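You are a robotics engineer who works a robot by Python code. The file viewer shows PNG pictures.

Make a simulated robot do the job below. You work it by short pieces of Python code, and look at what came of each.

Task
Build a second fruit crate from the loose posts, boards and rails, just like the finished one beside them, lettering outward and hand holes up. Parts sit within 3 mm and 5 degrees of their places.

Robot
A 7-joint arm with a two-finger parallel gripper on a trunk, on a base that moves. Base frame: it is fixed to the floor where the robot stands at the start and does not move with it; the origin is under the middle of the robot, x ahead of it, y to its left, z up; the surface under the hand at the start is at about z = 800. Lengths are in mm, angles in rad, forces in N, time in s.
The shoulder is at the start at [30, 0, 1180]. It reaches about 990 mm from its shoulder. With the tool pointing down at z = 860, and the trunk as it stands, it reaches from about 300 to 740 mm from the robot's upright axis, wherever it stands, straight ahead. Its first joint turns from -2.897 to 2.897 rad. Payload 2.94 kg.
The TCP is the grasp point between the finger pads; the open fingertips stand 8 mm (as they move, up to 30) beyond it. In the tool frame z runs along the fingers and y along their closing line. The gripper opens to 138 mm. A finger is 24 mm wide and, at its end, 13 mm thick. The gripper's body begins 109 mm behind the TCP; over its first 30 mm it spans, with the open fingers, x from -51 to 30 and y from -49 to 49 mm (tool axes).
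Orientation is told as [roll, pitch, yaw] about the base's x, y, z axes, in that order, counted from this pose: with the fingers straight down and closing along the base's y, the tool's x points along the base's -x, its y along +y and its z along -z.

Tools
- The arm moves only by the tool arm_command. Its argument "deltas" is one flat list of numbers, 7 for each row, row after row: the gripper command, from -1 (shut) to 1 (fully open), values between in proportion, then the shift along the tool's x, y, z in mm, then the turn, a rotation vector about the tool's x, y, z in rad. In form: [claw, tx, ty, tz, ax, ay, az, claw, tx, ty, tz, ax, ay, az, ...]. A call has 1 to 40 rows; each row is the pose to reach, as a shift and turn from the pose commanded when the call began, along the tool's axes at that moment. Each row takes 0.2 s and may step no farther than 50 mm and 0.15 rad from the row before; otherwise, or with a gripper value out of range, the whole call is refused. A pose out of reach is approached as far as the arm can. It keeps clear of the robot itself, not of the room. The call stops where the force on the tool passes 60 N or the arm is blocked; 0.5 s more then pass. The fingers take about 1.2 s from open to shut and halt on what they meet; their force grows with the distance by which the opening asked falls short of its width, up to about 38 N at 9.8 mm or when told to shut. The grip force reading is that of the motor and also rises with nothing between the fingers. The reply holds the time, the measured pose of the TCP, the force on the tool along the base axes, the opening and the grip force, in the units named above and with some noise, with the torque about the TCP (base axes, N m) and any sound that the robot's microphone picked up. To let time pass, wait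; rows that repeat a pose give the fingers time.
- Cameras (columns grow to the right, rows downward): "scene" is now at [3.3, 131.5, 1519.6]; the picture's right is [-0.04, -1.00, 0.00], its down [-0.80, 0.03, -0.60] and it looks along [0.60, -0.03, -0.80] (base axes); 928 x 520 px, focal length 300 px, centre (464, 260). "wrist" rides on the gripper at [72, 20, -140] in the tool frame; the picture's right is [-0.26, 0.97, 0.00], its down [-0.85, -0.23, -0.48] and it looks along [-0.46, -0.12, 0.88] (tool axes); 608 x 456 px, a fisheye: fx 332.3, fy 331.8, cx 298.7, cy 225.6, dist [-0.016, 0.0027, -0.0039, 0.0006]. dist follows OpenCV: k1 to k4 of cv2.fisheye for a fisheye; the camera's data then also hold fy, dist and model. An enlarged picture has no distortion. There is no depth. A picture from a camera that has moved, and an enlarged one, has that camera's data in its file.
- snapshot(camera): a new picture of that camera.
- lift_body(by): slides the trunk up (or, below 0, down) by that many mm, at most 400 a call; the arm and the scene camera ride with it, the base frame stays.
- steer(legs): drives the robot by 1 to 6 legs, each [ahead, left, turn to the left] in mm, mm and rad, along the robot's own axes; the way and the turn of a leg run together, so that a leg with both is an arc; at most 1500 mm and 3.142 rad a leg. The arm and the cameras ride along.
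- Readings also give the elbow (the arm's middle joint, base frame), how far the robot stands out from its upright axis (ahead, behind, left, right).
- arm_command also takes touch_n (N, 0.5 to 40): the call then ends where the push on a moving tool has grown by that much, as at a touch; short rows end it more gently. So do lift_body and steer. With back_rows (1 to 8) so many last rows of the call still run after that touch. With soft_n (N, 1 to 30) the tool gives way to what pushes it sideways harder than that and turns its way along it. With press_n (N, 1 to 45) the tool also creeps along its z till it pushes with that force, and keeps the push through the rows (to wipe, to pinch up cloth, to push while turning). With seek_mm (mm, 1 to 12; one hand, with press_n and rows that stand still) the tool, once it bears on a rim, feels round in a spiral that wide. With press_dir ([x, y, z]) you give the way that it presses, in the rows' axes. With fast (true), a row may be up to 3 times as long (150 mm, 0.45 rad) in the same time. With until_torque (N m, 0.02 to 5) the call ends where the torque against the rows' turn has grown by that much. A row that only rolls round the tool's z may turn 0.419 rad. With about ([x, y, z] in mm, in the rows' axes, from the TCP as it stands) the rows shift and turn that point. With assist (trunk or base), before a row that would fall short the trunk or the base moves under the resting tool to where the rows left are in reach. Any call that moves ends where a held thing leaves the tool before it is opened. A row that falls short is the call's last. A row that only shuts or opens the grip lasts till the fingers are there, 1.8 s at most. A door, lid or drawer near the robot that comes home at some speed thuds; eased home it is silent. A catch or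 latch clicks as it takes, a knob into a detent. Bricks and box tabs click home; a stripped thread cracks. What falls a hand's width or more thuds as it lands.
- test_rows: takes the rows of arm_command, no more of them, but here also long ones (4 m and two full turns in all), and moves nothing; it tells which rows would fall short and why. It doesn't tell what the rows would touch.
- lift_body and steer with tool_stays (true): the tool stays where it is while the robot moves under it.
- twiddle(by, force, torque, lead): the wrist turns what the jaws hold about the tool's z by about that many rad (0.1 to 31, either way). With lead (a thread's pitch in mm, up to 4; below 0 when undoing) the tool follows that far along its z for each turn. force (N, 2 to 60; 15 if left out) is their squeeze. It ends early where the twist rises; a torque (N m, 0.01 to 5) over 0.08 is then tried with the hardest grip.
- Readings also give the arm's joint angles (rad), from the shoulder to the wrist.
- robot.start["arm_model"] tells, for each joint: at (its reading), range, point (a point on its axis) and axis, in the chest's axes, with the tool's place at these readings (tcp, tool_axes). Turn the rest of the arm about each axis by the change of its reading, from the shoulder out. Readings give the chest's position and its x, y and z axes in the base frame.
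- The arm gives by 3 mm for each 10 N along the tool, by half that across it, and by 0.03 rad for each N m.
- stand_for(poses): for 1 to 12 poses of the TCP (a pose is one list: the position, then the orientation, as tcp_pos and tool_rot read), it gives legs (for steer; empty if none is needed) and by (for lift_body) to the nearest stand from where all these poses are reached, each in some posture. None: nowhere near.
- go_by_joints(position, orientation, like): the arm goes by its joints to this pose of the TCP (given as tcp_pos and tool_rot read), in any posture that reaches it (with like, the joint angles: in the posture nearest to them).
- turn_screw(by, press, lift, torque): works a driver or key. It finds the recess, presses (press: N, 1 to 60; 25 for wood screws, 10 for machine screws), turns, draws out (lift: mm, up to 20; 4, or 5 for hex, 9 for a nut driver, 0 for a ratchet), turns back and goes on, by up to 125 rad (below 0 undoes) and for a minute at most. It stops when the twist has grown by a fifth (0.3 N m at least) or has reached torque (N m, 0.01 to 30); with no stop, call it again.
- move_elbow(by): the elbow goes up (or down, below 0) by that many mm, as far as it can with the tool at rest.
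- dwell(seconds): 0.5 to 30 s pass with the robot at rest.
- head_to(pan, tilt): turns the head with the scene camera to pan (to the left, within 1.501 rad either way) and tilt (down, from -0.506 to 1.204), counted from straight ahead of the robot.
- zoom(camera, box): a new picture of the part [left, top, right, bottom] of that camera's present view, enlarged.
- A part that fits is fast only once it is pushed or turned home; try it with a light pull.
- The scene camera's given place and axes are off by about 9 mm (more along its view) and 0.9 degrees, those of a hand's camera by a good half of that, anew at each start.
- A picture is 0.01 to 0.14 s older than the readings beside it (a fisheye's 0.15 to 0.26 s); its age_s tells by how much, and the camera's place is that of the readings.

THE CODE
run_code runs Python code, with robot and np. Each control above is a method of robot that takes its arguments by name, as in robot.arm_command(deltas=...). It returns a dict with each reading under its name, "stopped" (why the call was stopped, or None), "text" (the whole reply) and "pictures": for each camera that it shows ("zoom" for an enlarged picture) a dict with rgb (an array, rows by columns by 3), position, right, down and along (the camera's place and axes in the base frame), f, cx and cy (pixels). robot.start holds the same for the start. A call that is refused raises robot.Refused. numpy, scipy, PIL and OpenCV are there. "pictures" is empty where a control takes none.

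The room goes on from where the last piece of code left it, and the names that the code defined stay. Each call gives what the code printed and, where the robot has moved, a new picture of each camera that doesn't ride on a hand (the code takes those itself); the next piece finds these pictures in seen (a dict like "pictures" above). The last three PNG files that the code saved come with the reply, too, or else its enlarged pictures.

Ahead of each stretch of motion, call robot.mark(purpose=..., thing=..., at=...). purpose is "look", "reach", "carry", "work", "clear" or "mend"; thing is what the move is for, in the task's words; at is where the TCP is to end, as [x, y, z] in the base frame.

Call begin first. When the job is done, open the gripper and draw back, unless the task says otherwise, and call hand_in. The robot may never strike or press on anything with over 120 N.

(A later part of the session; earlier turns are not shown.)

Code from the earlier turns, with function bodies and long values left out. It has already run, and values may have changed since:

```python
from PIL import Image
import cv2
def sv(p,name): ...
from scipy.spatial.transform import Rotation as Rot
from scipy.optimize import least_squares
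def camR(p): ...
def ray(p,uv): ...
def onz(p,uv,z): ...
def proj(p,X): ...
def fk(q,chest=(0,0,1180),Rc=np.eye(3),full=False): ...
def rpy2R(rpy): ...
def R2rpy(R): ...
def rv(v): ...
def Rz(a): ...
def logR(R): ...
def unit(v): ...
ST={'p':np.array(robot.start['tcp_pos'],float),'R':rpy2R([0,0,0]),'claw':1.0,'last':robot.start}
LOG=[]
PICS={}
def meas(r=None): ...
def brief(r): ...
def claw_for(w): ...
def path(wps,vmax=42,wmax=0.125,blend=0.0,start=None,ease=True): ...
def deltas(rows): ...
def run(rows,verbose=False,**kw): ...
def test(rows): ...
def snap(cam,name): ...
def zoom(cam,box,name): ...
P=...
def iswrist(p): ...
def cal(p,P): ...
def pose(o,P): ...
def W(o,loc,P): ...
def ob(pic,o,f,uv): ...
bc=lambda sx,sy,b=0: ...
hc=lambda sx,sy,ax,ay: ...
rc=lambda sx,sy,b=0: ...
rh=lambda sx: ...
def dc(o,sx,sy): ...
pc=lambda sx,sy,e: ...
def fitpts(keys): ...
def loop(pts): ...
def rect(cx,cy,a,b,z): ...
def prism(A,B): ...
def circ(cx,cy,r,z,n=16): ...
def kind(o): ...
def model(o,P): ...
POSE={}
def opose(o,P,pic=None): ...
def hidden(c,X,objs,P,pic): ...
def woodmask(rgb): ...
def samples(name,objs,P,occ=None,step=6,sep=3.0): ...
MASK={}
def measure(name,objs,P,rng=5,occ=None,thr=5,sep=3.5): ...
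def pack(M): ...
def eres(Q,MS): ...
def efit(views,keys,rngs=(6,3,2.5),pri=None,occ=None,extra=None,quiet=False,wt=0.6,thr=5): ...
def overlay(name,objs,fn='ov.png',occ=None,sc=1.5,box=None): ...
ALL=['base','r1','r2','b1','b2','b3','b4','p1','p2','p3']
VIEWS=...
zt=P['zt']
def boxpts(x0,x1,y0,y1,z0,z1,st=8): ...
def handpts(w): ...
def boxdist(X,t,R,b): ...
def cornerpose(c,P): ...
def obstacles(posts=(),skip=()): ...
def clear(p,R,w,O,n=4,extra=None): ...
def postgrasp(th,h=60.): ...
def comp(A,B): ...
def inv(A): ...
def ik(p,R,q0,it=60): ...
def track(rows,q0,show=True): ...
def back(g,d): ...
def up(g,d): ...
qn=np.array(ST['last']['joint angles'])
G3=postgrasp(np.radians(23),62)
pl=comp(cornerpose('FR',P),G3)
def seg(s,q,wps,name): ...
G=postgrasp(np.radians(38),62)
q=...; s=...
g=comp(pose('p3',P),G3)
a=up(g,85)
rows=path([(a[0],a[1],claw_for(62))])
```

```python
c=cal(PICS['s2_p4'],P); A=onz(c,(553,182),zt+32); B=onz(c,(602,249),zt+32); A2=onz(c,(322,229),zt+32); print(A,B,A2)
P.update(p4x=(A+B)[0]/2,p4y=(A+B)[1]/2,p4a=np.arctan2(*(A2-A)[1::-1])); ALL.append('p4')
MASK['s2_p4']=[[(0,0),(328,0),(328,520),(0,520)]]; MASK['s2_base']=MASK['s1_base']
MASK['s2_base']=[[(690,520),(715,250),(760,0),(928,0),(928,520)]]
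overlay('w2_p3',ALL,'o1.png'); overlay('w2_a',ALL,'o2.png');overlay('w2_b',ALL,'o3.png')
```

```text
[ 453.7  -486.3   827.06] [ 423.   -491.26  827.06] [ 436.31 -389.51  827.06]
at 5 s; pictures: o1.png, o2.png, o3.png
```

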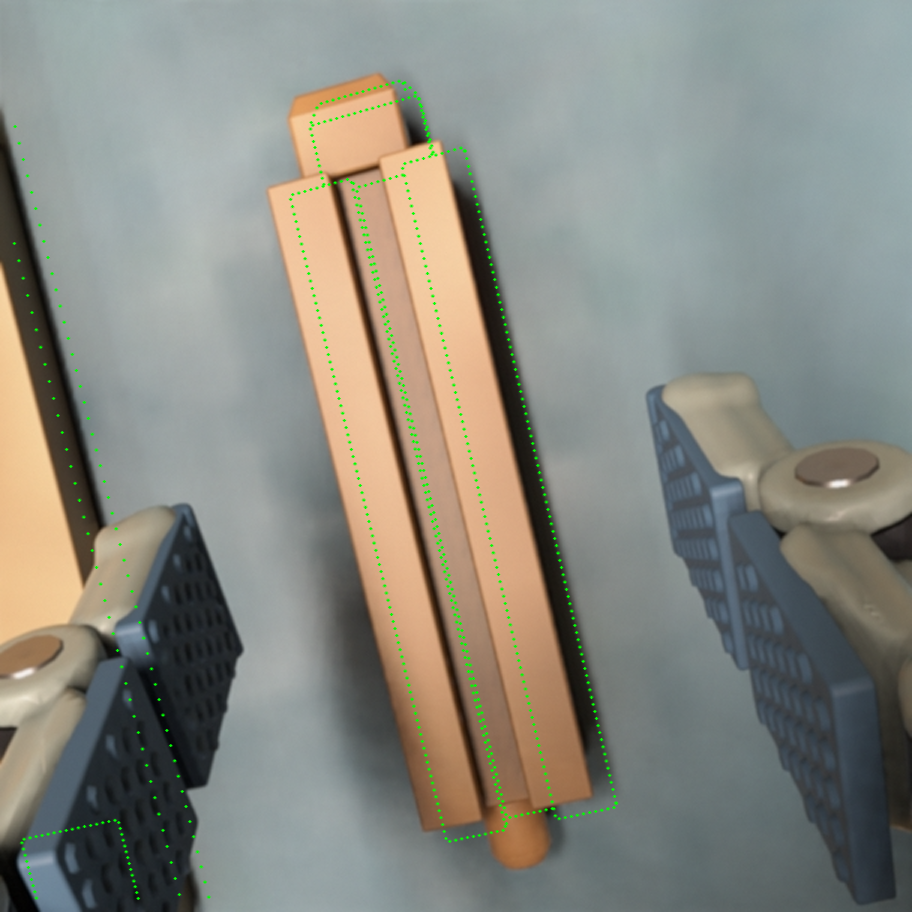

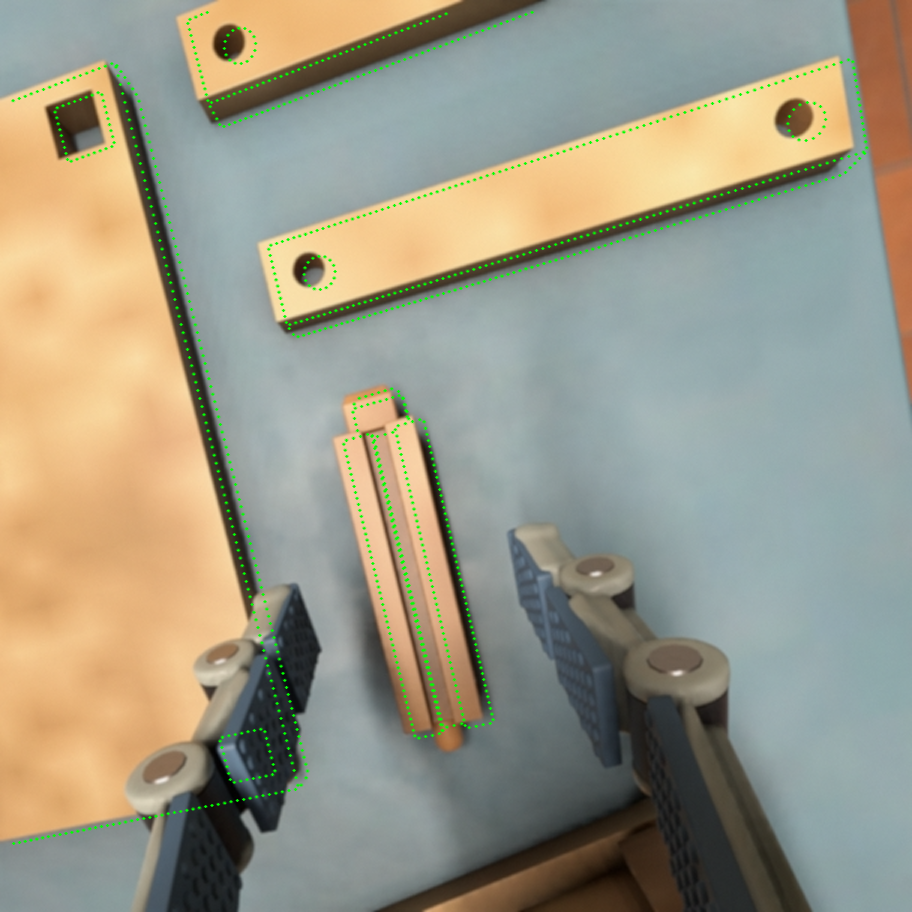

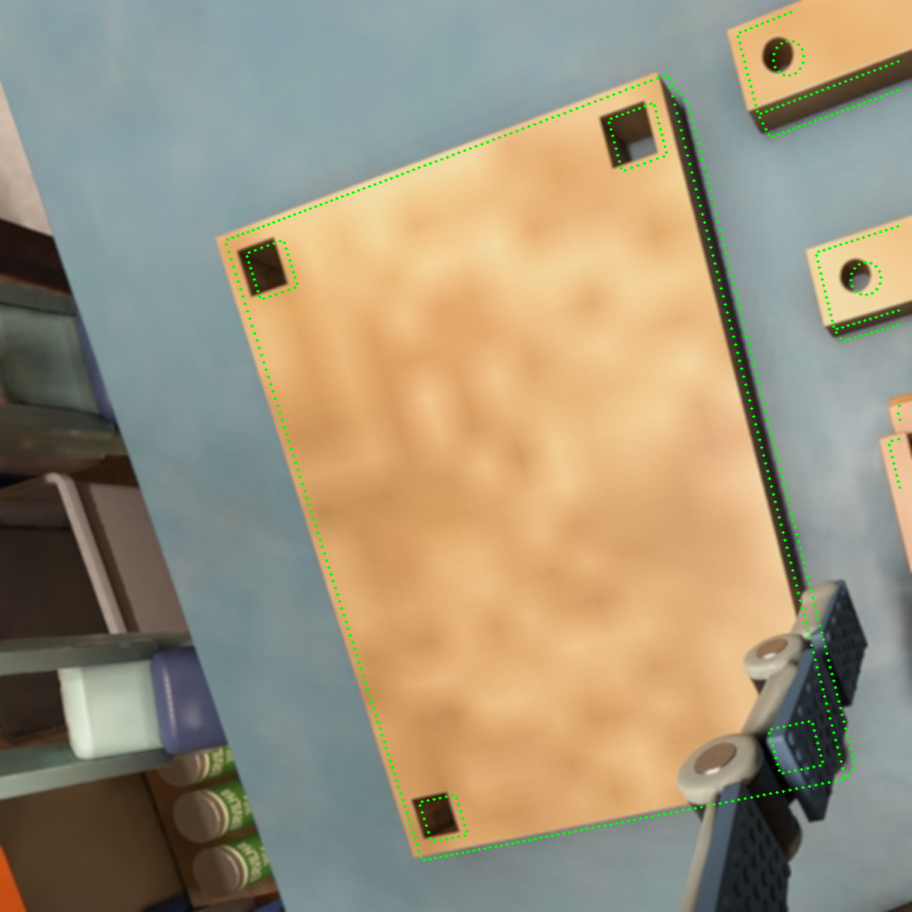

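```python
for a,uv in [((-1,1,0),(179,126)),((1,1,0),(294,94)),((-1,1,1),(282,554)),((1,1,1),(395,531))]: ob('w2_p3','p3',pc(*a),uv)
for a,uv in [((-1,1),(144,158)),((1,1),(440,48)),((-1,-1),(276,572))]: ob('w2_b','base',bc(*a),uv)
ob('w2_a','r2',rh(-1),(206,180)); ob('w2_a','r2',rh(1),(529.5,78.5)); ob('w2_a','r1',rh(-1),(152.5,28))
k0=[k for k in P if k in('zt','bx','by','ba') or k[:2] in('wc','sc') or (k[0] in 'rbp' and k[1] in '123' or k[:2]=='b4') and k[2] in 'xya']
fitpts(k0)
MASK['w2_a']=[[(75,608),(80,510),(160,385),(205,380),(222,440),(190,608)],[(330,345),(380,340),(430,380),(495,440),(560,608),(420,608),(365,470)]]
MASK['w2_b']=[[(445,608),(448,500),(525,385),(570,380),(585,440),(560,608)]]
VIEWS.update({'w2_a':['base','r1','r2','p3'],'w2_b':['base','r2'],'w2_p3':['p3'],'s2_base':['base','p2','r1','r2'],'s2_p4':['p4']})
keys=[k for k in P if k not in('bz','PL','PD','CH')]
MS=efit(VIEWS,keys,occ=ALL,rngs=(5,2.5))
```

```text
zt=793.682±1.25 bx=482.300±0.51 by=-14.691±0.73 ba=0.176±0.00 r1x=708.250±0.65 r1y=176.067±1.12 r1a=0.191±0.00 r2x=735.133±0.63 r2y=86.180±1.15 r2a=0.176±0.00 b1x=314.684±0.82 b1y=379.030±0.69 b1a=0.181±0.00 b2x=375.880±0.86 b2y=390.570±0.75 b2a=0.178±0.00 b3x=437.365±0.82 b3y=400.992±0.83 b3a=0.181±0.00 b4x=498.564±0.81 b4y=412.109±0.91 b4a=0.179±0.00 wc0=-1.921±0.89 wc1=-8.599±1.04 wc2=6.277±1.04 wc3=-2.406±0.93 wc4=-3.907±1.91 wc5=-17.067±1.30 sc0=5.359±1.57 sc1=-7.526±1.29 sc2=-24.980±1.03 sc3=-16.845±1.28 sc4=-11.173±1.87 sc5=-8.862±1.44 p1x=745.569±0.88 p1y=373.733±1.30 p1a=3.315±0.01 p2x=757.491±0.83 p2y=287.744±1.26 p2a=3.498±0.00 p3x=667.273±0.58 p3y=1.280±0.92 p3a=-1.387±0.00
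rms 0.9812629802214644
[('w1_base', 'base', array([195.,  29.]), array([-2.21, -2.74])), ('w0_b', 'r2', array([216., 360.]), array([-3.06,  0.15])), ('s1_b', 'b2', array([217., 286.]), array([-2.98,  0.46])), ('s1_crate', 'p3', array([127., 304.]), array([0.87, 3.14])), ('s1_crate', 'p3', array([135., 331.]), array([3.61, 4.2 ])), ('s1_crate', 'p3', array([270., 285.]), array([-2.62, -0.45])), ('w1_p3', 'p3', array([134., 497.]), array([-2.41,  1.61]))]
zt=803.02±0.66 T=17.55±0.14 BW=223.59±0.17 BL=303.55±0.26 hx=92.90±0.11 hy=132.93±0.14 hs=20.78±0.15 bx=478.05±0.27 by=-18.22±0.35 ba=0.1738±0.0007 RL=221.82±0.30 RW=31.90±0.10 RT=13.37±0.13 r1x=703.04±0.37 r1y=170.47±0.59 r1a=0.1901±0.0013 r2x=729.10±0.41 r2y=81.24±0.56 r2a=0.1754±0.0010 LL=247.33±0.33 EL=167.45±0.25 BT=7.55±0.06 BH=119.77±0.24 PW=31.57±0.05 PH=119.65±0.17 GW=9.43±0.07 GD=7.93±0.15 TW=20.06±0.15 TL=16.20±0.13 TC=2.13±0.22 b1x=313.82±0.28 b1y=372.86±0.52 b1a=0.1758±0.0009 b1l=-0.0077±0.0022 b2x=374.74±0.30 b2y=383.60±0.54 b2a=0.1759±0.0009 b2l=-0.0011±0.0021 b3x=435.68±0.33 b3y=394.41±0.57 b3a=0.1756±0.0015 b3l=-0.0018±0.0028 b4x=496.49±0.36 b4y=405.20±0.62 b4a=0.1761±0.0017 b4l=-0.0061±0.0041 wc0=-8.49±0.42 wc1=-3.66±0.51 wc2=1.66±0.36 wc3=-0.04±0.40 wc4=-3.45±0.62 wc5=-13.91±0.49 sc0=11.38±0.96 sc1=-9.78±0.65 sc2=-26.26±0.40 sc3=-16.63±0.65 sc4=-12.51±1.05 sc5=-5.33±0.55 p1x=740.68±0.42 p1y=366.60±0.72 p1a=3.3165±0.0021 p2x=751.81±0.42 p2y=281.18±0.69 p2a=3.4995±0.0019 p3x=661.52±0.37 p3y=-2.71±0.46 p3a=-1.3907±0.0008 TCL=3.96±0.13 RH=12.86±0.16 p4x=434.10±0.56 p4y=-484.88±0.58 p4a=1.7597±0.0032
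s1_base/base:240,0.09 s1_base/p2:83,0.17 s1_base/p3:138,0.25 s1_base/r1:54,0.13 s1_base/r2:60,0.13 s1_a/p1:101,0.21 s1_a/p2:129,0.16 s1_a/p3:132,0.23 s1_a/r1:110,0.13 s1_a/r2:131,0.14 s1_b/b1:210,0.09 s1_b/b2:164,0.10 s1_b/b3:104,0.14 s1_b/b4:65,0.06 s1_crate/p3:127,0.23 w0_a/b1:207,0.21 w0_a/b2:214,0.12 w0_a/b3:145,0.19 w0_a/b4:130,0.11 w0_b/b1:97,0.16 w0_b/b2:122,0.14 w0_b/b3:77,0.19 w0_b/b4:58,0.15 w0_b/base:145,0.22 w0_b/p1:67,0.18 w0_b/p2:126,0.24 w0_b/p3:77,0.38 w0_b/r1:128,0.21 w0_b/r2:126,0.19 w1_base/base:323,0.14 w1_base/p3:166,0.26 w1_base/r1:37,0.23 w1_base/r2:50,0.16 w1_p3/p3:507,0.21 w1_a/b2:76,0.29 w1_a/b3:67,0.10 w1_a/b4:87,0.13 w1_a/p1:170,0.16 w1_a/p2:62,0.13 w1_a/r1:102,0.16 w2_a/base:104,0.06 w2_a/p3:233,0.25 w2_a/r1:97,0.12 w2_a/r2:250,0.15 w2_b/base:267,0.07 w2_b/r2:56,0.14 w2_p3/p3:504,0.27 s2_base/base:233,0.24 s2_base/p2:83,0.25 s2_base/r1:59,0.15 s2_base/r2:63,0.24 s2_p4/p4:134,0.52
at 5 s; pictures: none, as the robot has not moved
```

```python
for k in ['w0','w1','w2']:
    p=PICS[k]; Pp,R=meas(p['state']); st=p['state']; Pf,Rf=fk(st['joint angles'],np.array(st['chest position']),np.array(st['chest axes']).T)
    print(k,R.T@(p['position']-Pp),logR(R.T@camR(p))*1000,'| fk',Rf.T@(p['position']-Pf),logR(Rf.T@camR(p))*1000)
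print(PICS['s1']['position'],PICS['s2']['position'],logR(camR(PICS['s1']).T@camR(PICS['s2']))*1000)
MT=np.mean([meas(PICS[k]['state'])[1].T@(PICS[k]['position']-meas(PICS[k]['state'])[0]) for k in ['w0','w1','w2']],0)
MR=Rot.from_matrix([meas(PICS[k]['state'])[1].T@camR(PICS[k]) for k in ['w0','w1','w2']]).mean().as_matrix()
def toolpose(p):
    R=camR(p)@MR.T; return np.array(p['position'])-R@MT,R
def mark(name,X,fn,sc=2,box=None):
    im=cv2.resize(PICS[name]['rgb'],None,fx=sc,fy=sc,interpolation=cv2.INTER_CUBIC)
    for uv in proj(cal(PICS[name],P),X): cv2.circle(im,(int((uv[0]*sc-.5)*8),int((uv[1]*sc-.5)*8)),16,(255,0,0),-1,cv2.LINE_AA,3)
    if box: im=im[int(box[1]*sc):int(box[3]*sc),int(box[0]*sc):int(box[2]*sc)]
    Image.fromarray(im).save(fn)
t,R=toolpose(PICS['w2']); X=t+np.array([[x,y,z] for x in(-12,12) for y in(-30.8,30.8) for z in(27,0)])@R.T
mark('w2_p3',X,'o1.png',box=(0,200,608,608)); mark('s2_g',X,'o2.png',sc=5,box=(320,230,500,430))
t,R=toolpose(PICS['w0']); X=t+np.array([[x,y,z] for x in(-12,12) for y in(-69.1,69.1) for z in(8,-19)])@R.T
mark('s0_g',X,'o3.png',sc=2.5,box=(270,250,830,500))
```

```text
w0 [  73.16   20.34 -138.85] [-347.08 -453.18 1794.36] | fk [  71.04   20.7  -140.18] [-350.01 -452.6  1795.98]
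w1 [  71.67   20.44 -139.11] [-347.13 -452.34 1791.08] | fk [  71.86   23.29 -138.46] [-345.91 -453.52 1793.42]
w2 [  72.44   18.9  -138.53] [-348.65 -453.58 1793.54] | fk [  73.     20.37 -139.  ] [-345.75 -454.58 1794.96]
[   3.1  131.4 1519.7] [   3.4  131.6 1519. ] [-0.29  0.13 -0.11]
at 5 s; pictures: o1.png, o2.png, o3.png
```

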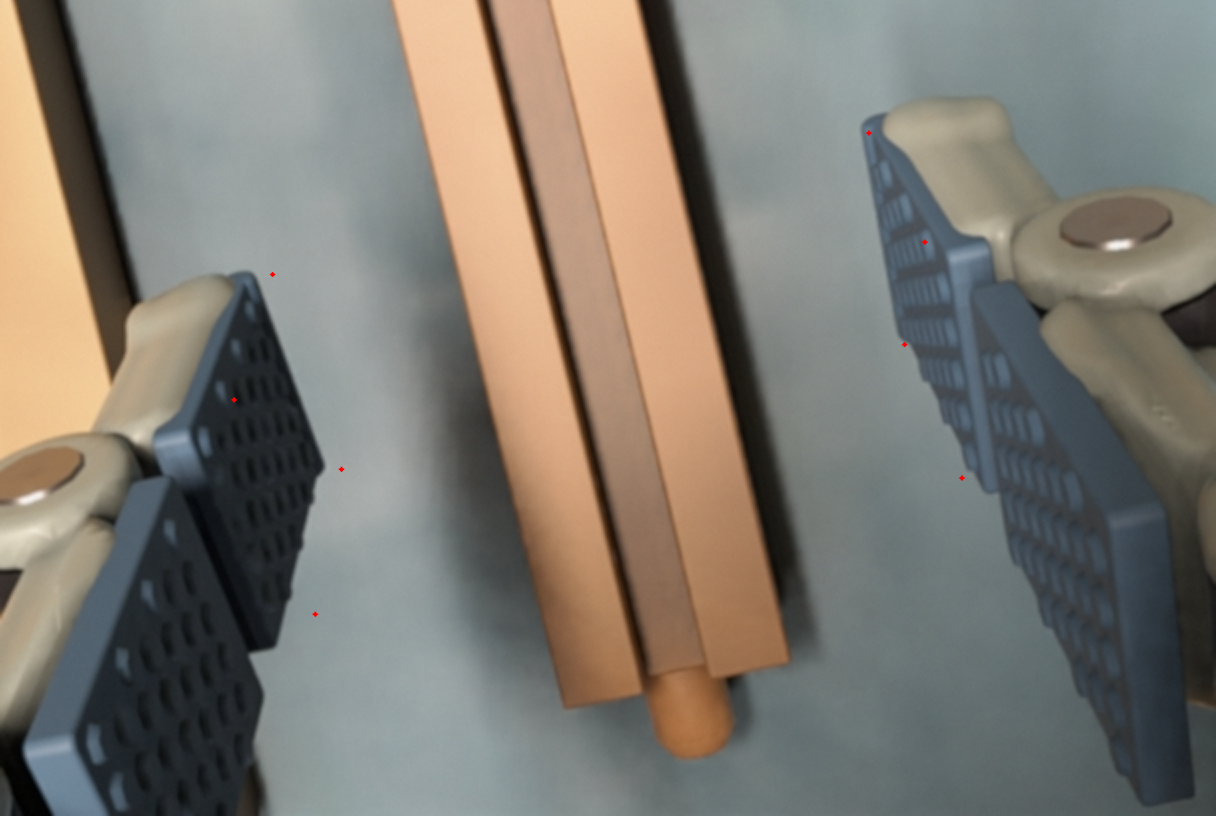

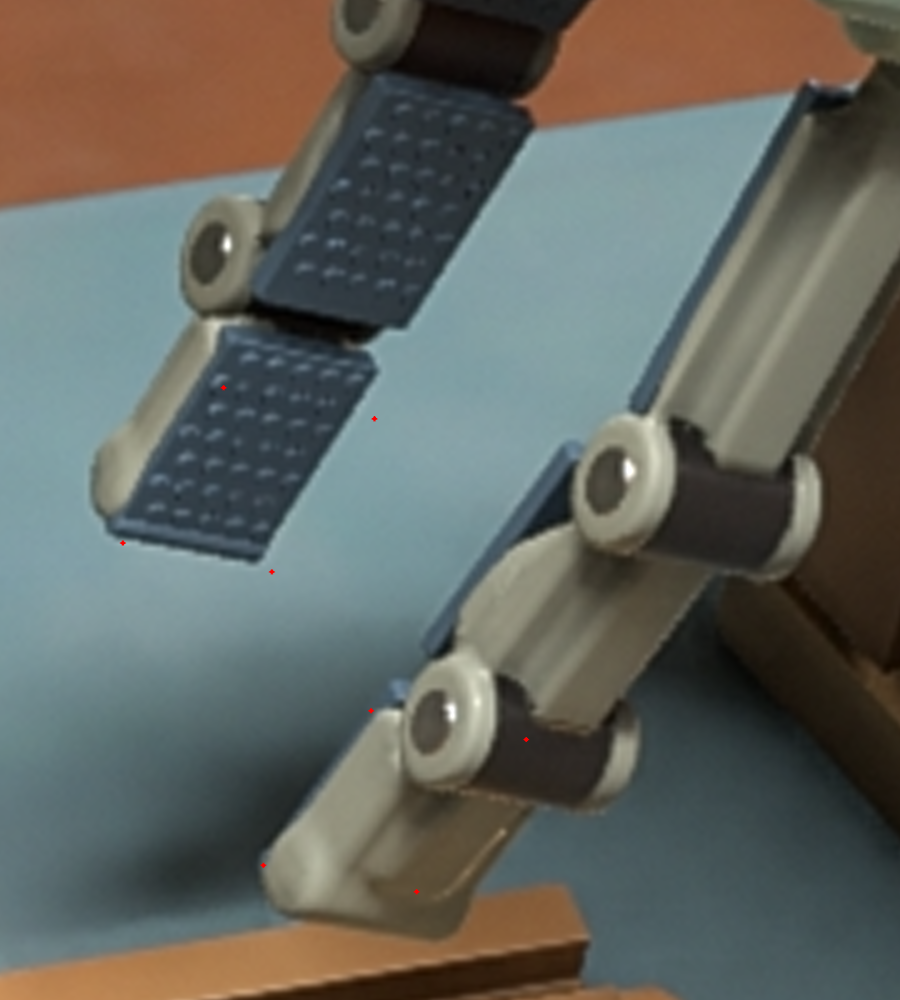

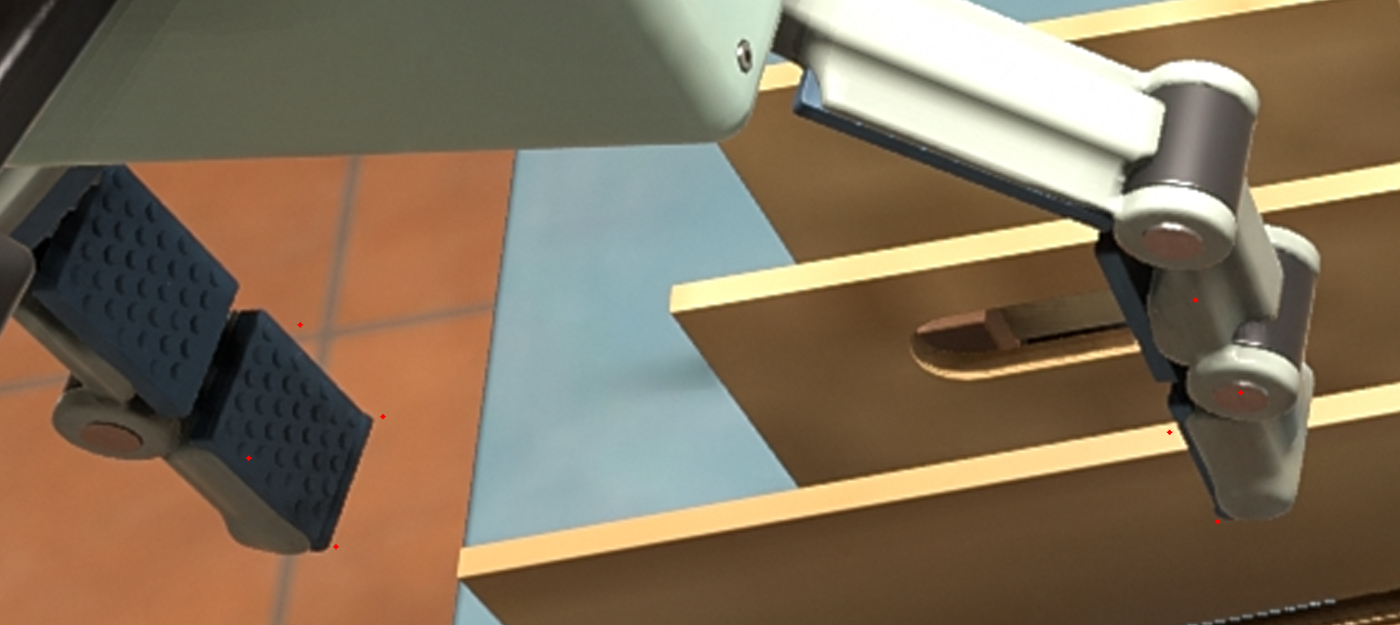

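```python
g=comp(pose('p3',P),G3); print(g[0],clear(*g,60,obstacles(skip=['p3']),3))
rows=path([(g[0],g[1],claw_for(54))],vmax=28); rows+= [(g[0],g[1],claw_for(54)),(g[0],g[1],claw_for(18))]
robot.mark(purpose='reach',thing='post',at=[float(x) for x in g[0]])
r=run(rows,verbose=True)
snap('wrist','w3'); zoom('scene',[485,145,590,245],'s3_g'); zoom('wrist',[170,20,470,330],'w3_p');
```

```text
[674.06 -71.58 837.64] [(4.5, 'fing', 'table'), (19.9, 'body', 'crate'), (20.5, 'fing', 'base')]
t: 7.0
tcp_pos: [673.3, -71.4, 839.7]
tool_rot: [0.002, 0.401, -1.383]
ft_force: [0.8, -0.7, 7.8]
mean force: [2.1, 0.5, 8.59]
ft_torque: [-0.03, 0.0, 0.03]
width: 51.6
finger_force: 31.9
joint angles: [0.311, 1.367, 0.161, 0.684, 0.209, 1.278, 1.042]
elbow: [371.3, -106.5, 1219.6]
joints allow a turn about the tool's z of: [2.094, -4.363]
trunk travel left (down, up): [-400.0, 54.0]
robot x, y, heading: [-1.8, 4.2, 0.0]
stands out: [740.0, 283.0, 283.0, 283.0]
chest position: [-1.2, -0.5, 1178.9]
chest axes: [[1.0, -0.0001, 0.0007], [0.0001, 1.0, 0.0], [-0.0007, 0.0, 1.0]]
head pan, tilt: [-0.042, 0.93]
  err [-0.76  0.18  2.06] [-0.08 -1.89  6.92] mrad
at 7 s; pictures: scene, w3.png, s3_g.png, w3_p.png
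```

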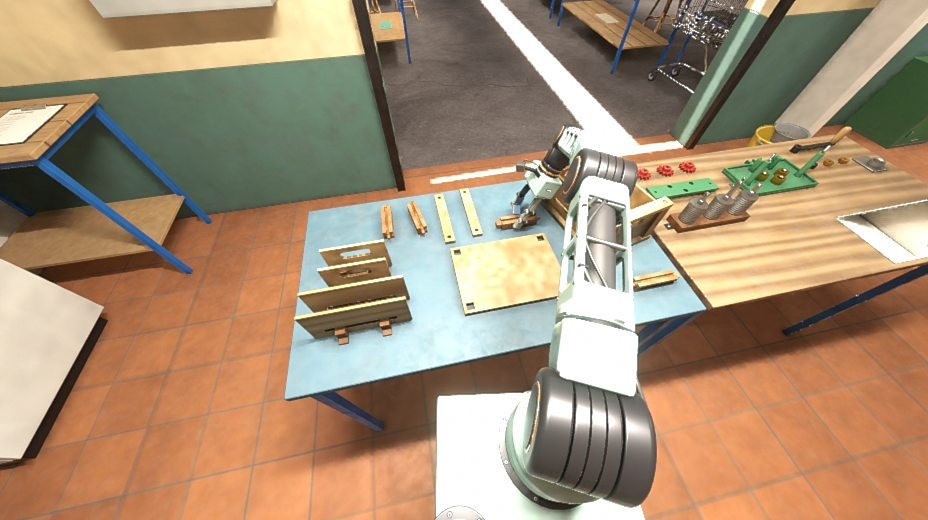

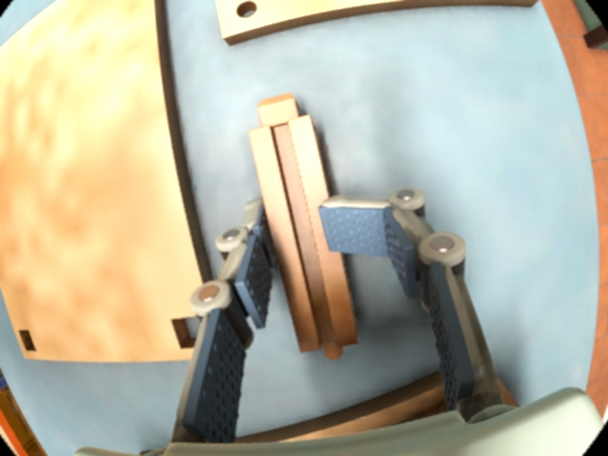

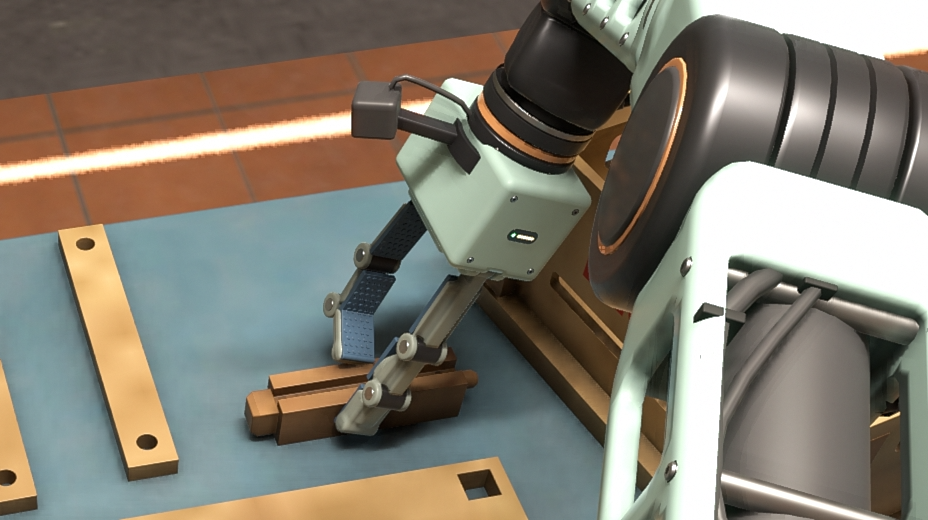

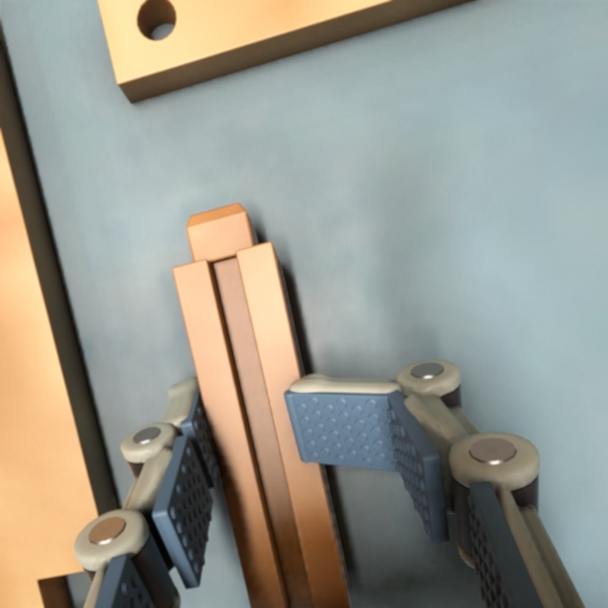

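```python
old=pose('p3',P); print({k:P[k] for k in('p3x','p3y','p3a')})
zoom('wrist',[200,150,480,330],'w3_f'); zoom('scene',[505,185,555,237],'s3_f')
overlay('w3_p',ALL,'o1.png')
```

```text
{'p3x': np.float64(661.5183565887115), 'p3y': np.float64(-2.70911540318132), 'p3a': np.float64(-1.3907030788485)}
at 7 s; pictures: w3_f.png, s3_f.png, o1.png
```

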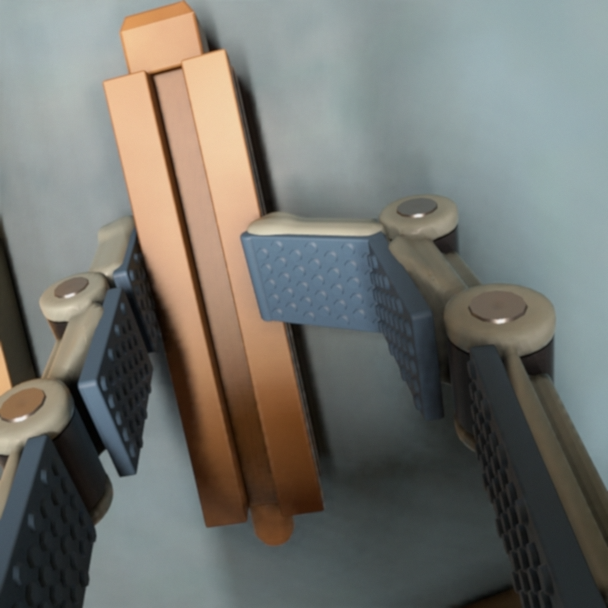

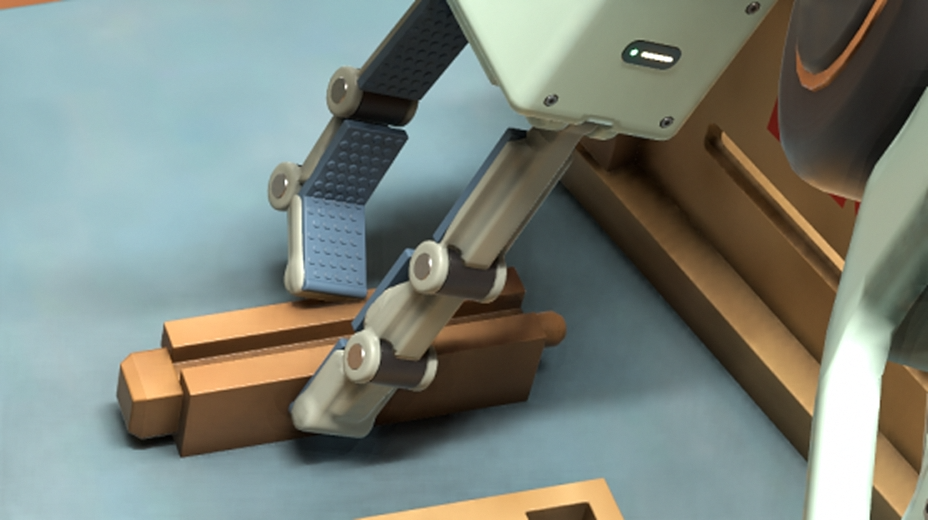

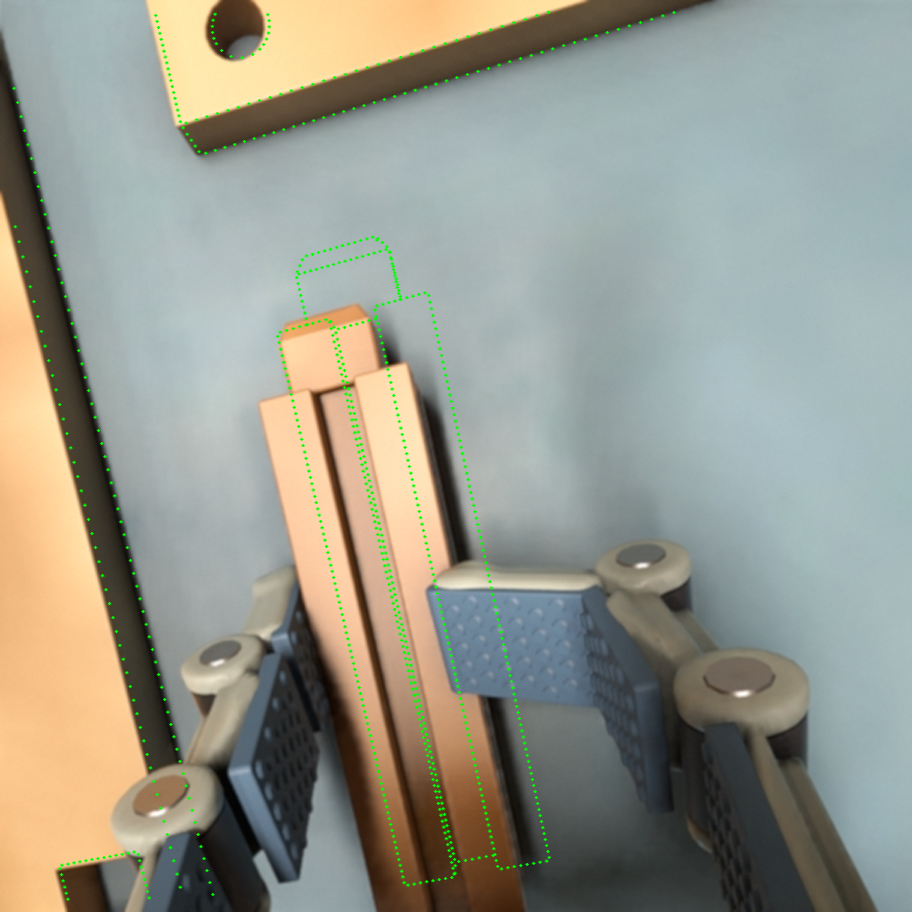

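```python
def free(o,t,R):
    """let object o have a free 6-dof pose around (t,R)"""
    for k in range(6): P[f'{o}f{k}']=0.
    POSE[o]=lambda Q,pic,t=np.array(t),R=np.array(R):(t+R@[Q[f'{o}f{k}'] for k in range(3)],R@rv([Q[f'{o}f{k}']/1000 for k in(3,4,5)]))
    return [f'{o}f{k}' for k in range(6)]
def fitman(o,keys,L):
    def res(x):
        Q=dict(P);Q.update(zip(keys,x))
        return np.r_[np.concatenate([proj(cal(PICS[n],Q),opose(o,Q,n)[0]+opose(o,Q,n)[1]@np.array(f,float))[0]-uv for n,f,uv in L]),np.array(x)*0.001]
    s=least_squares(res,[P[k] for k in keys]); P.update(zip(keys,s.x)); print(s.x,'res',np.abs(s.fun).max())
def tri(L):
    A=np.zeros((3,3));b=np.zeros(3)
    for n,uv in L:
        c=cal(PICS[n],P); d=ray(c,uv); M=np.eye(3)-np.outer(d,d); A+=M;b+=M@c['position']
    return np.linalg.solve(A,b)
k3=free('p3',*pose('p3',P))
fitman('p3',k3,[('w3_f',(-16,16,0),(104,82)),('w3_f',(16,16,0),(227,49)),('w3_f',(-16,16,120),(206,527)),('w3_f',(16,16,120),(323,511)),('s3_f',(-16,-16,0),(181,456)),('s3_f',(-16,-16,120),(528,401)),('s3_f',(16,16,0),(163,323))])
t,R=toolpose(PICS['w3']); pp=opose('p3',P)
for n,L in [('far tip +x',[('w3_f',(243,236)),('s3_f',(304,288))]),('far tip -x',[('w3_f',(262,319)),('s3_f',(366,293))]),('far pad base +x',[('w3_f',(370,238)),('s3_f',(305,198))]),('far joint2',[('w3_f',(418,208)),('s3_f',(280,187))]),('far joint1',[('w3_f',(497,305)),('s3_f',(340,88))]),('near joint2',[('w3_f',(72,287)),('s3_f',(356,356))]),('near joint1',[('w3_f',(22,404)),('s3_f',(425,266))]),('near tip +x',[('w3_f',(135,217)),('s3_f',(294,402))])]:
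    X=tri(L); print(n,X,'tool',R.T@(X-t),'post',pp[1].T@(X-pp[0]))
t,R=toolpose(PICS['w2'])
for n,L in [('far joint2',[('w2_p3',(557,311)),('s2_g',(362,281))]),('near joint2',[('w2_p3',(15,437)),('s2_g',(410,375))]),('far joint1',[('w2',(447,242)),('s2_g',(394,230))]),('near joint1',[('w2',(184,298)),('s2_g',(444,326))]),('far tip',[('w2_p3',(432,262)),('s2_g',(342,336))])]:
    X=tri(L); print('before',n,R.T@(X-t))
print(LOG[-1]['text'])
```

```text
[-5.29 -0.09 12.28 -3.2  -7.32 89.79] res 3.125671228329793
far tip +x [675.71 -57.89 846.81] tool [13.87  4.63 -0.65] post [12.17 26.99 44.57]
far tip -x [679.22 -79.12 840.29] tool [-8.48  4.13 -2.99] post [11.39 20.45 66.06]
far pad base +x [702.48 -59.22 860.73] tool [ 13.48  30.69 -15.9 ] post [39.45 38.5  50.51]
far joint2 [713.49 -53.35 855.23] tool [14.77 42.6  -9.37] post [50.77 31.96 46.61]
far joint1 [716.21 -67.91 894.88] tool [ 16.52  42.61 -51.66] post [54.5  71.39 61.53]
near joint2 [636.81 -67.74 856.1 ] tool [ 15.24 -35.41 -10.2 ] post [-26.85  39.82  47.61]
near joint1 [638.57 -83.38 893.1 ] tool [ 15.15 -36.55 -50.4 ] post [-24.48  76.72  63.43]
near tip +x [645.73 -53.13 825.67] tool [ 15.12 -23.97  22.78] post [-18.32   8.54  34.66]
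before far joint2 [ 15.41  43.85 -10.55]
before near joint2 [ 14.27 -46.35 -11.58]
before far joint1 [ 15.76  44.32 -51.5 ]
before near joint1 [ 14.46 -46.48 -51.4 ]
before far tip [14.41 30.55 25.19]
t: 7.0
tcp_pos: [673.3, -71.4, 839.7]
tool_rot: [0.002, 0.401, -1.383]
ft_force: [0.8, -0.7, 7.8]
mean force: [2.1, 0.5, 8.59]
ft_torque: [-0.03, 0.0, 0.03]
width: 51.6
finger_force: 31.9
joint angles: [0.311, 1.367, 0.161, 0.684, 0.209, 1.278, 1.042]
elbow: [371.3, -106.5, 1219.6]
joints allow a turn about the tool's z of: [2.094, -4.363]
trunk travel left (down, up): [-400.0, 54.0]
robot x, y, heading: [-1.8, 4.2, 0.0]
stands out: [740.0, 283.0, 283.0, 283.0]
chest position: [-1.2, -0.5, 1178.9]
chest axes: [[1.0, -0.0001, 0.0007], [0.0001, 1.0, 0.0], [-0.0007, 0.0, 1.0]]
head pan, tilt: [-0.042, 0.93]
at 7 s; pictures: none, as the robot has not moved
```

```python
a=up(g,4)
robot.mark(purpose='mend',thing='post',at=[float(x) for x in a[0]])
r=run([(a[0],a[1],claw_for(76))]*3,verbose=True)
snap('wrist','w4'); zoom('scene',[505,185,555,237],'s4_f'); zoom('wrist',[170,80,470,380],'w4_p');
```

```text
t: 7.7
tcp_pos: [673.0, -71.2, 839.9]
tool_rot: [0.0, 0.399, -1.391]
ft_force: [1.3, 0.4, -0.4]
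mean force: [-0.17, 0.02, -0.18]
ft_torque: [0.01, -0.02, 0.03]
width: 76.3
finger_force: 0.1
joint angles: [0.312, 1.358, 0.161, 0.703, 0.211, 1.267, 1.047]
elbow: [373.8, -105.1, 1223.5]
joints allow a turn about the tool's z of: [2.094, -4.363]
trunk travel left (down, up): [-400.0, 54.0]
robot x, y, heading: [-1.8, 4.2, 0.0]
stands out: [739.0, 283.0, 283.0, 283.0]
chest position: [0.6, -0.1, 1179.2]
chest axes: [[1.0, 0.0, 0.0], [0.0, 1.0, 0.0], [0.0, 0.0, 1.0]]
head pan, tilt: [-0.042, 0.93]
  err [-1.06  0.38 -1.74] [-2.39 -0.43 -0.3 ] mrad
at 8 s; pictures: scene, w4.png, s4_f.png, w4_p.png
```

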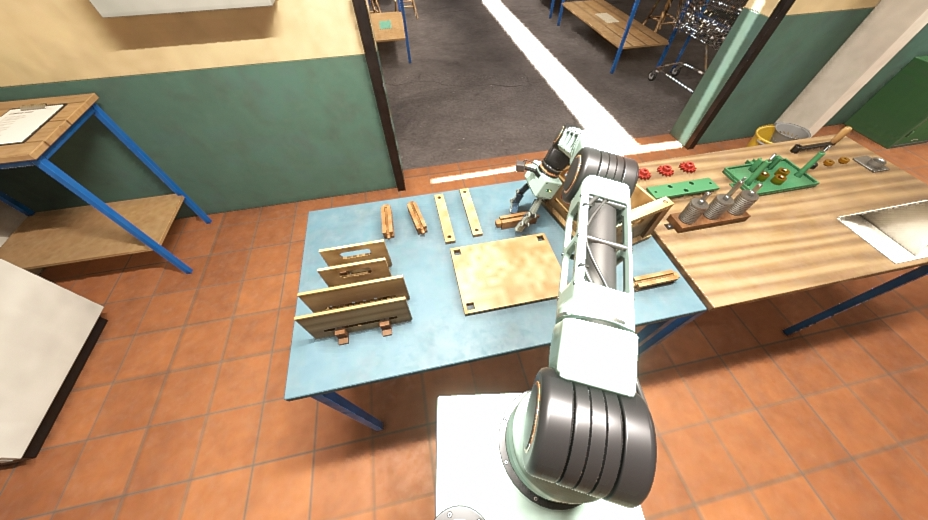

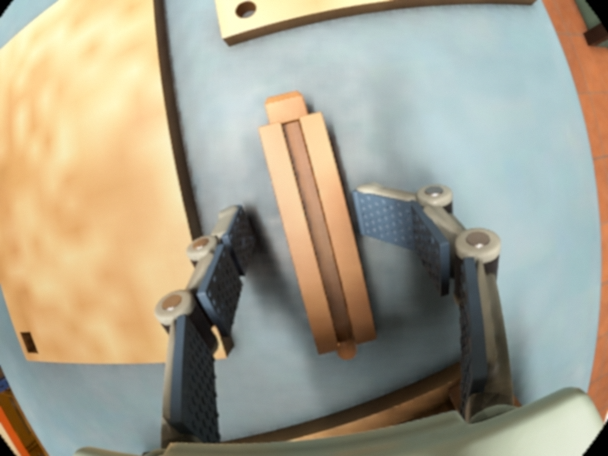

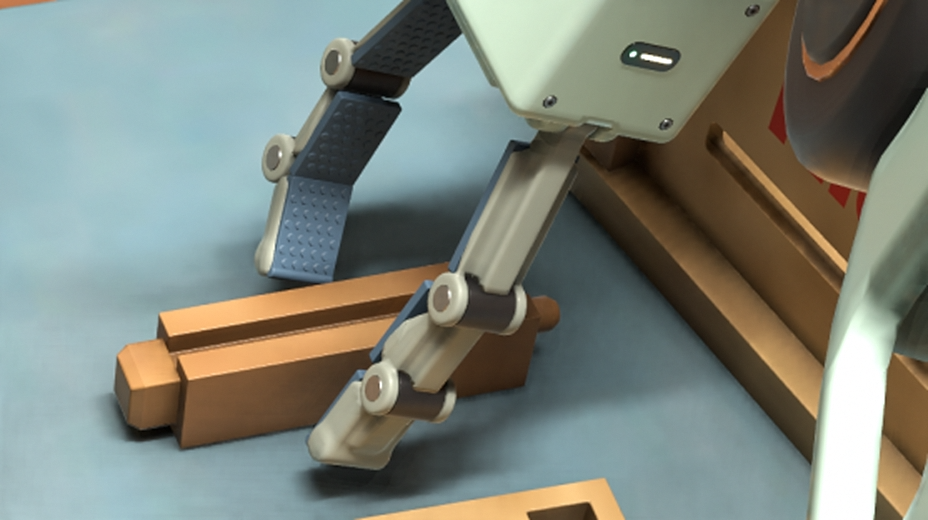

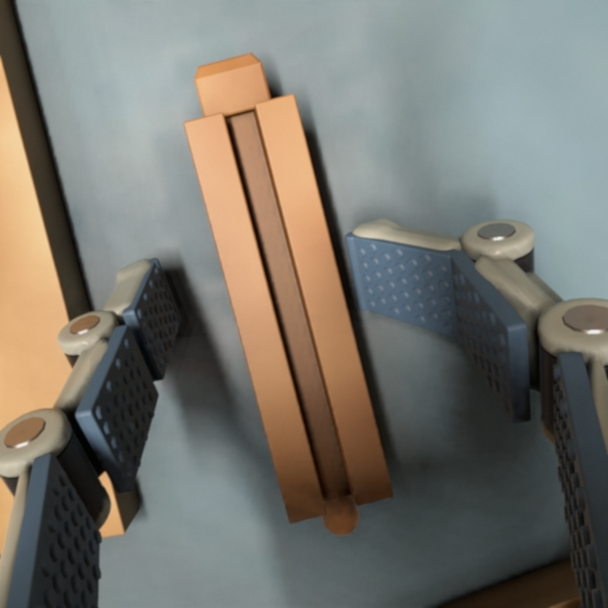

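```python
r=robot.snapshot(camera='wrist'); print(r['text'], r['pictures']['wrist']['age_s'])
zoom('scene',[505,185,555,237],'s4_f2'); zoom('wrist',[170,80,470,380],'w4_p2');
```

```text
taken 0.184
at 8 s; pictures: s4_f2.png, w4_p2.png
```

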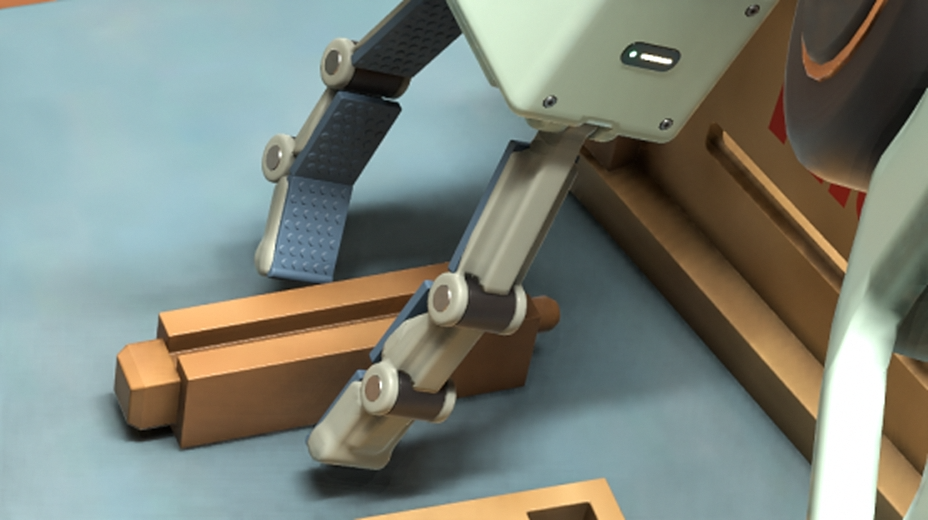

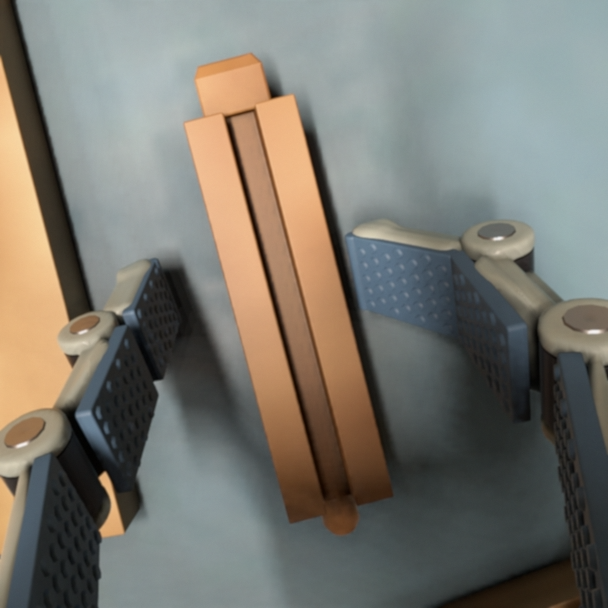

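```python
r=robot.dwell(seconds=1.0); ST['last']=r; brief(r)
zoom('scene',[505,185,555,237],'s5_f'); zoom('wrist',[170,80,470,380],'w5_p');
```

```text
t 8.7 p [673.  -71.1 841.2] rot [0.0, 0.399, -1.391] F [0.1, -0.1, 0.5] T [-0.03, 0.0, 0.02] w 75.6 ff 0.0 q [0.312, 1.356, 0.161, 0.703, 0.211, 1.267, 1.047] elb [371.8, -104.6, 1222.3] stopped None
at 9 s; pictures: scene, s5_f.png, w5_p.png
```

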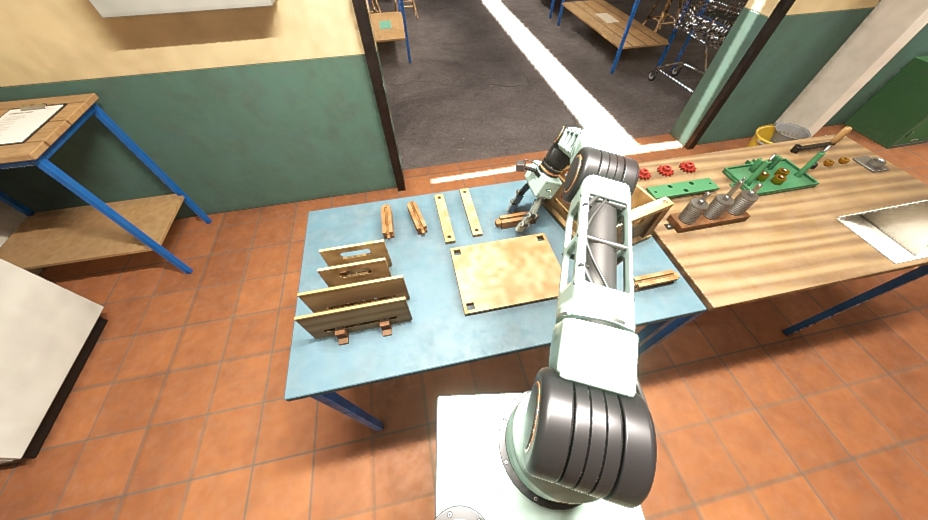

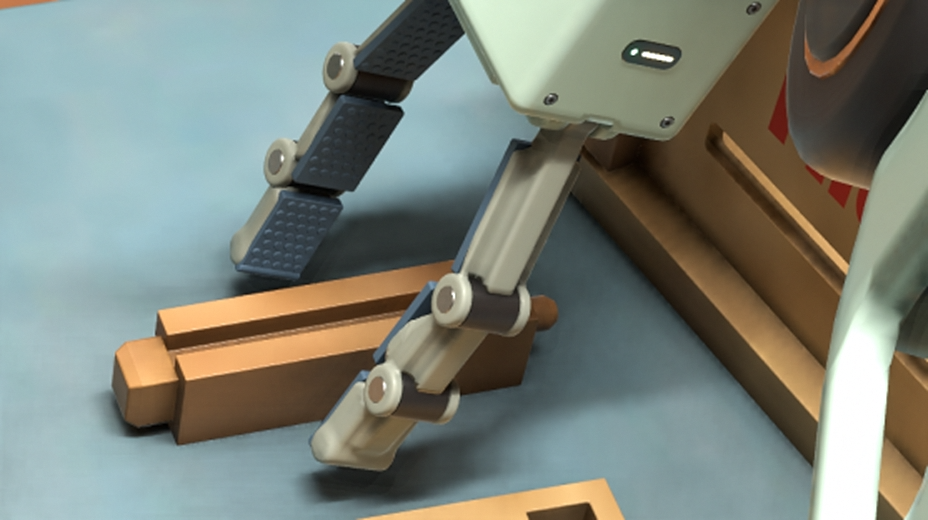

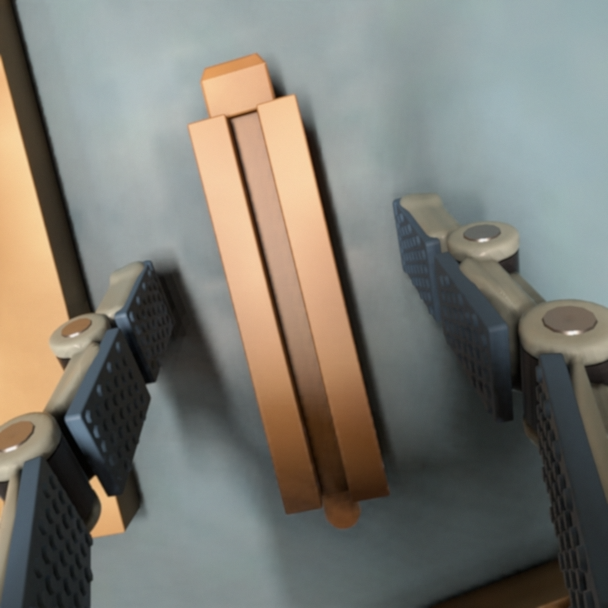

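```python
snap('wrist','w5'); zoom('wrist',[130,0,520,300],'w5_a'); zoom('wrist',[5,20,230,380],'w5_b'); zoom('scene',[440,200,580,320],'s5_base')
del POSE['p3']
P3old=(P['p3x'],P['p3y'],P['p3a'])
# the shifted post gets its own name in the new views
_pose0=pose
def pose(o,P):
    if o[0]=='p':
        a=P[o+'a']; z=np.array([np.cos(a),np.sin(a),0]); y=np.array([0,0,1.]); return np.array([P[o+'x'],P[o+'y'],P['zt']+P['PW']/2]),np.c_[np.cross(y,z),y,z]
    return _pose0(o,P)
P.update(p5x=P['p3x']+2,p5y=P['p3y']-10,p5a=P['p3a'])
def fitman(o,keys,L):
    x0=np.array([P[k] for k in keys])
    def res(x):
        Q=dict(P);Q.update(zip(keys,x))
        return np.r_[np.concatenate([proj(cal(PICS[n],Q),opose(o,Q,n)[0]+opose(o,Q,n)[1]@np.array(f,float))[0]-uv for n,f,uv in L]),(np.array(x)-x0)*0.001]
    s=least_squares(res,x0); P.update(zip(keys,s.x)); print(s.x,'res',np.abs(s.fun).max())
fitman('p5',['p5x','p5y','p5a'],[('w5_p',(-16,16,0),(188,124)),('w5_p',(16,16,0),(295,95)),('w5_p',(-16,16,120),(286,514)),('w5_p',(16,16,120),(388,494))])
A5=[o for o in ALL if o!='p3']+['p5']
overlay('w5_a',A5,'o1.png'); overlay('w5_b',A5,'o2.png'); overlay('s5_f',A5,'o3.png')
t,R=toolpose(PICS['w5'])
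for n,L in [('far tip +x',[('w5_p',(393,201)),('s5_f',(237,268))]),('far tip -x',[('w5_p',(402,268)),('s5_f',(300,277))]),('far joint2',[('w5_p',(483,233)),('s5_f',(276,162))]),('near joint2',[('w5_p',(76,326)),('s5_f',(377,388))]),('near tip +x',[('w5_p',(152,263)),('s5_f',(309,440))])]:
    X=tri(L); print(n,X,'tool',R.T@(X-t))
```

```text
[662.94 -15.28  -1.38] res 2.1224072829920715
far tip +x [706.13 -42.2  825.55] tool [15.21 37.7  23.28]
far tip -x [709.04 -63.67 817.96] tool [-7.69 36.79 21.9 ]
far joint2 [722.18 -52.88 857.93] tool [ 15.45  51.58 -11.75]
near joint2 [620.2  -71.35 859.42] tool [ 15.83 -52.07 -13.06]
near tip +x [631.   -56.97 823.73] tool [ 13.31 -38.85  24.58]
at 9 s; pictures: o1.png, o2.png, o3.png
```

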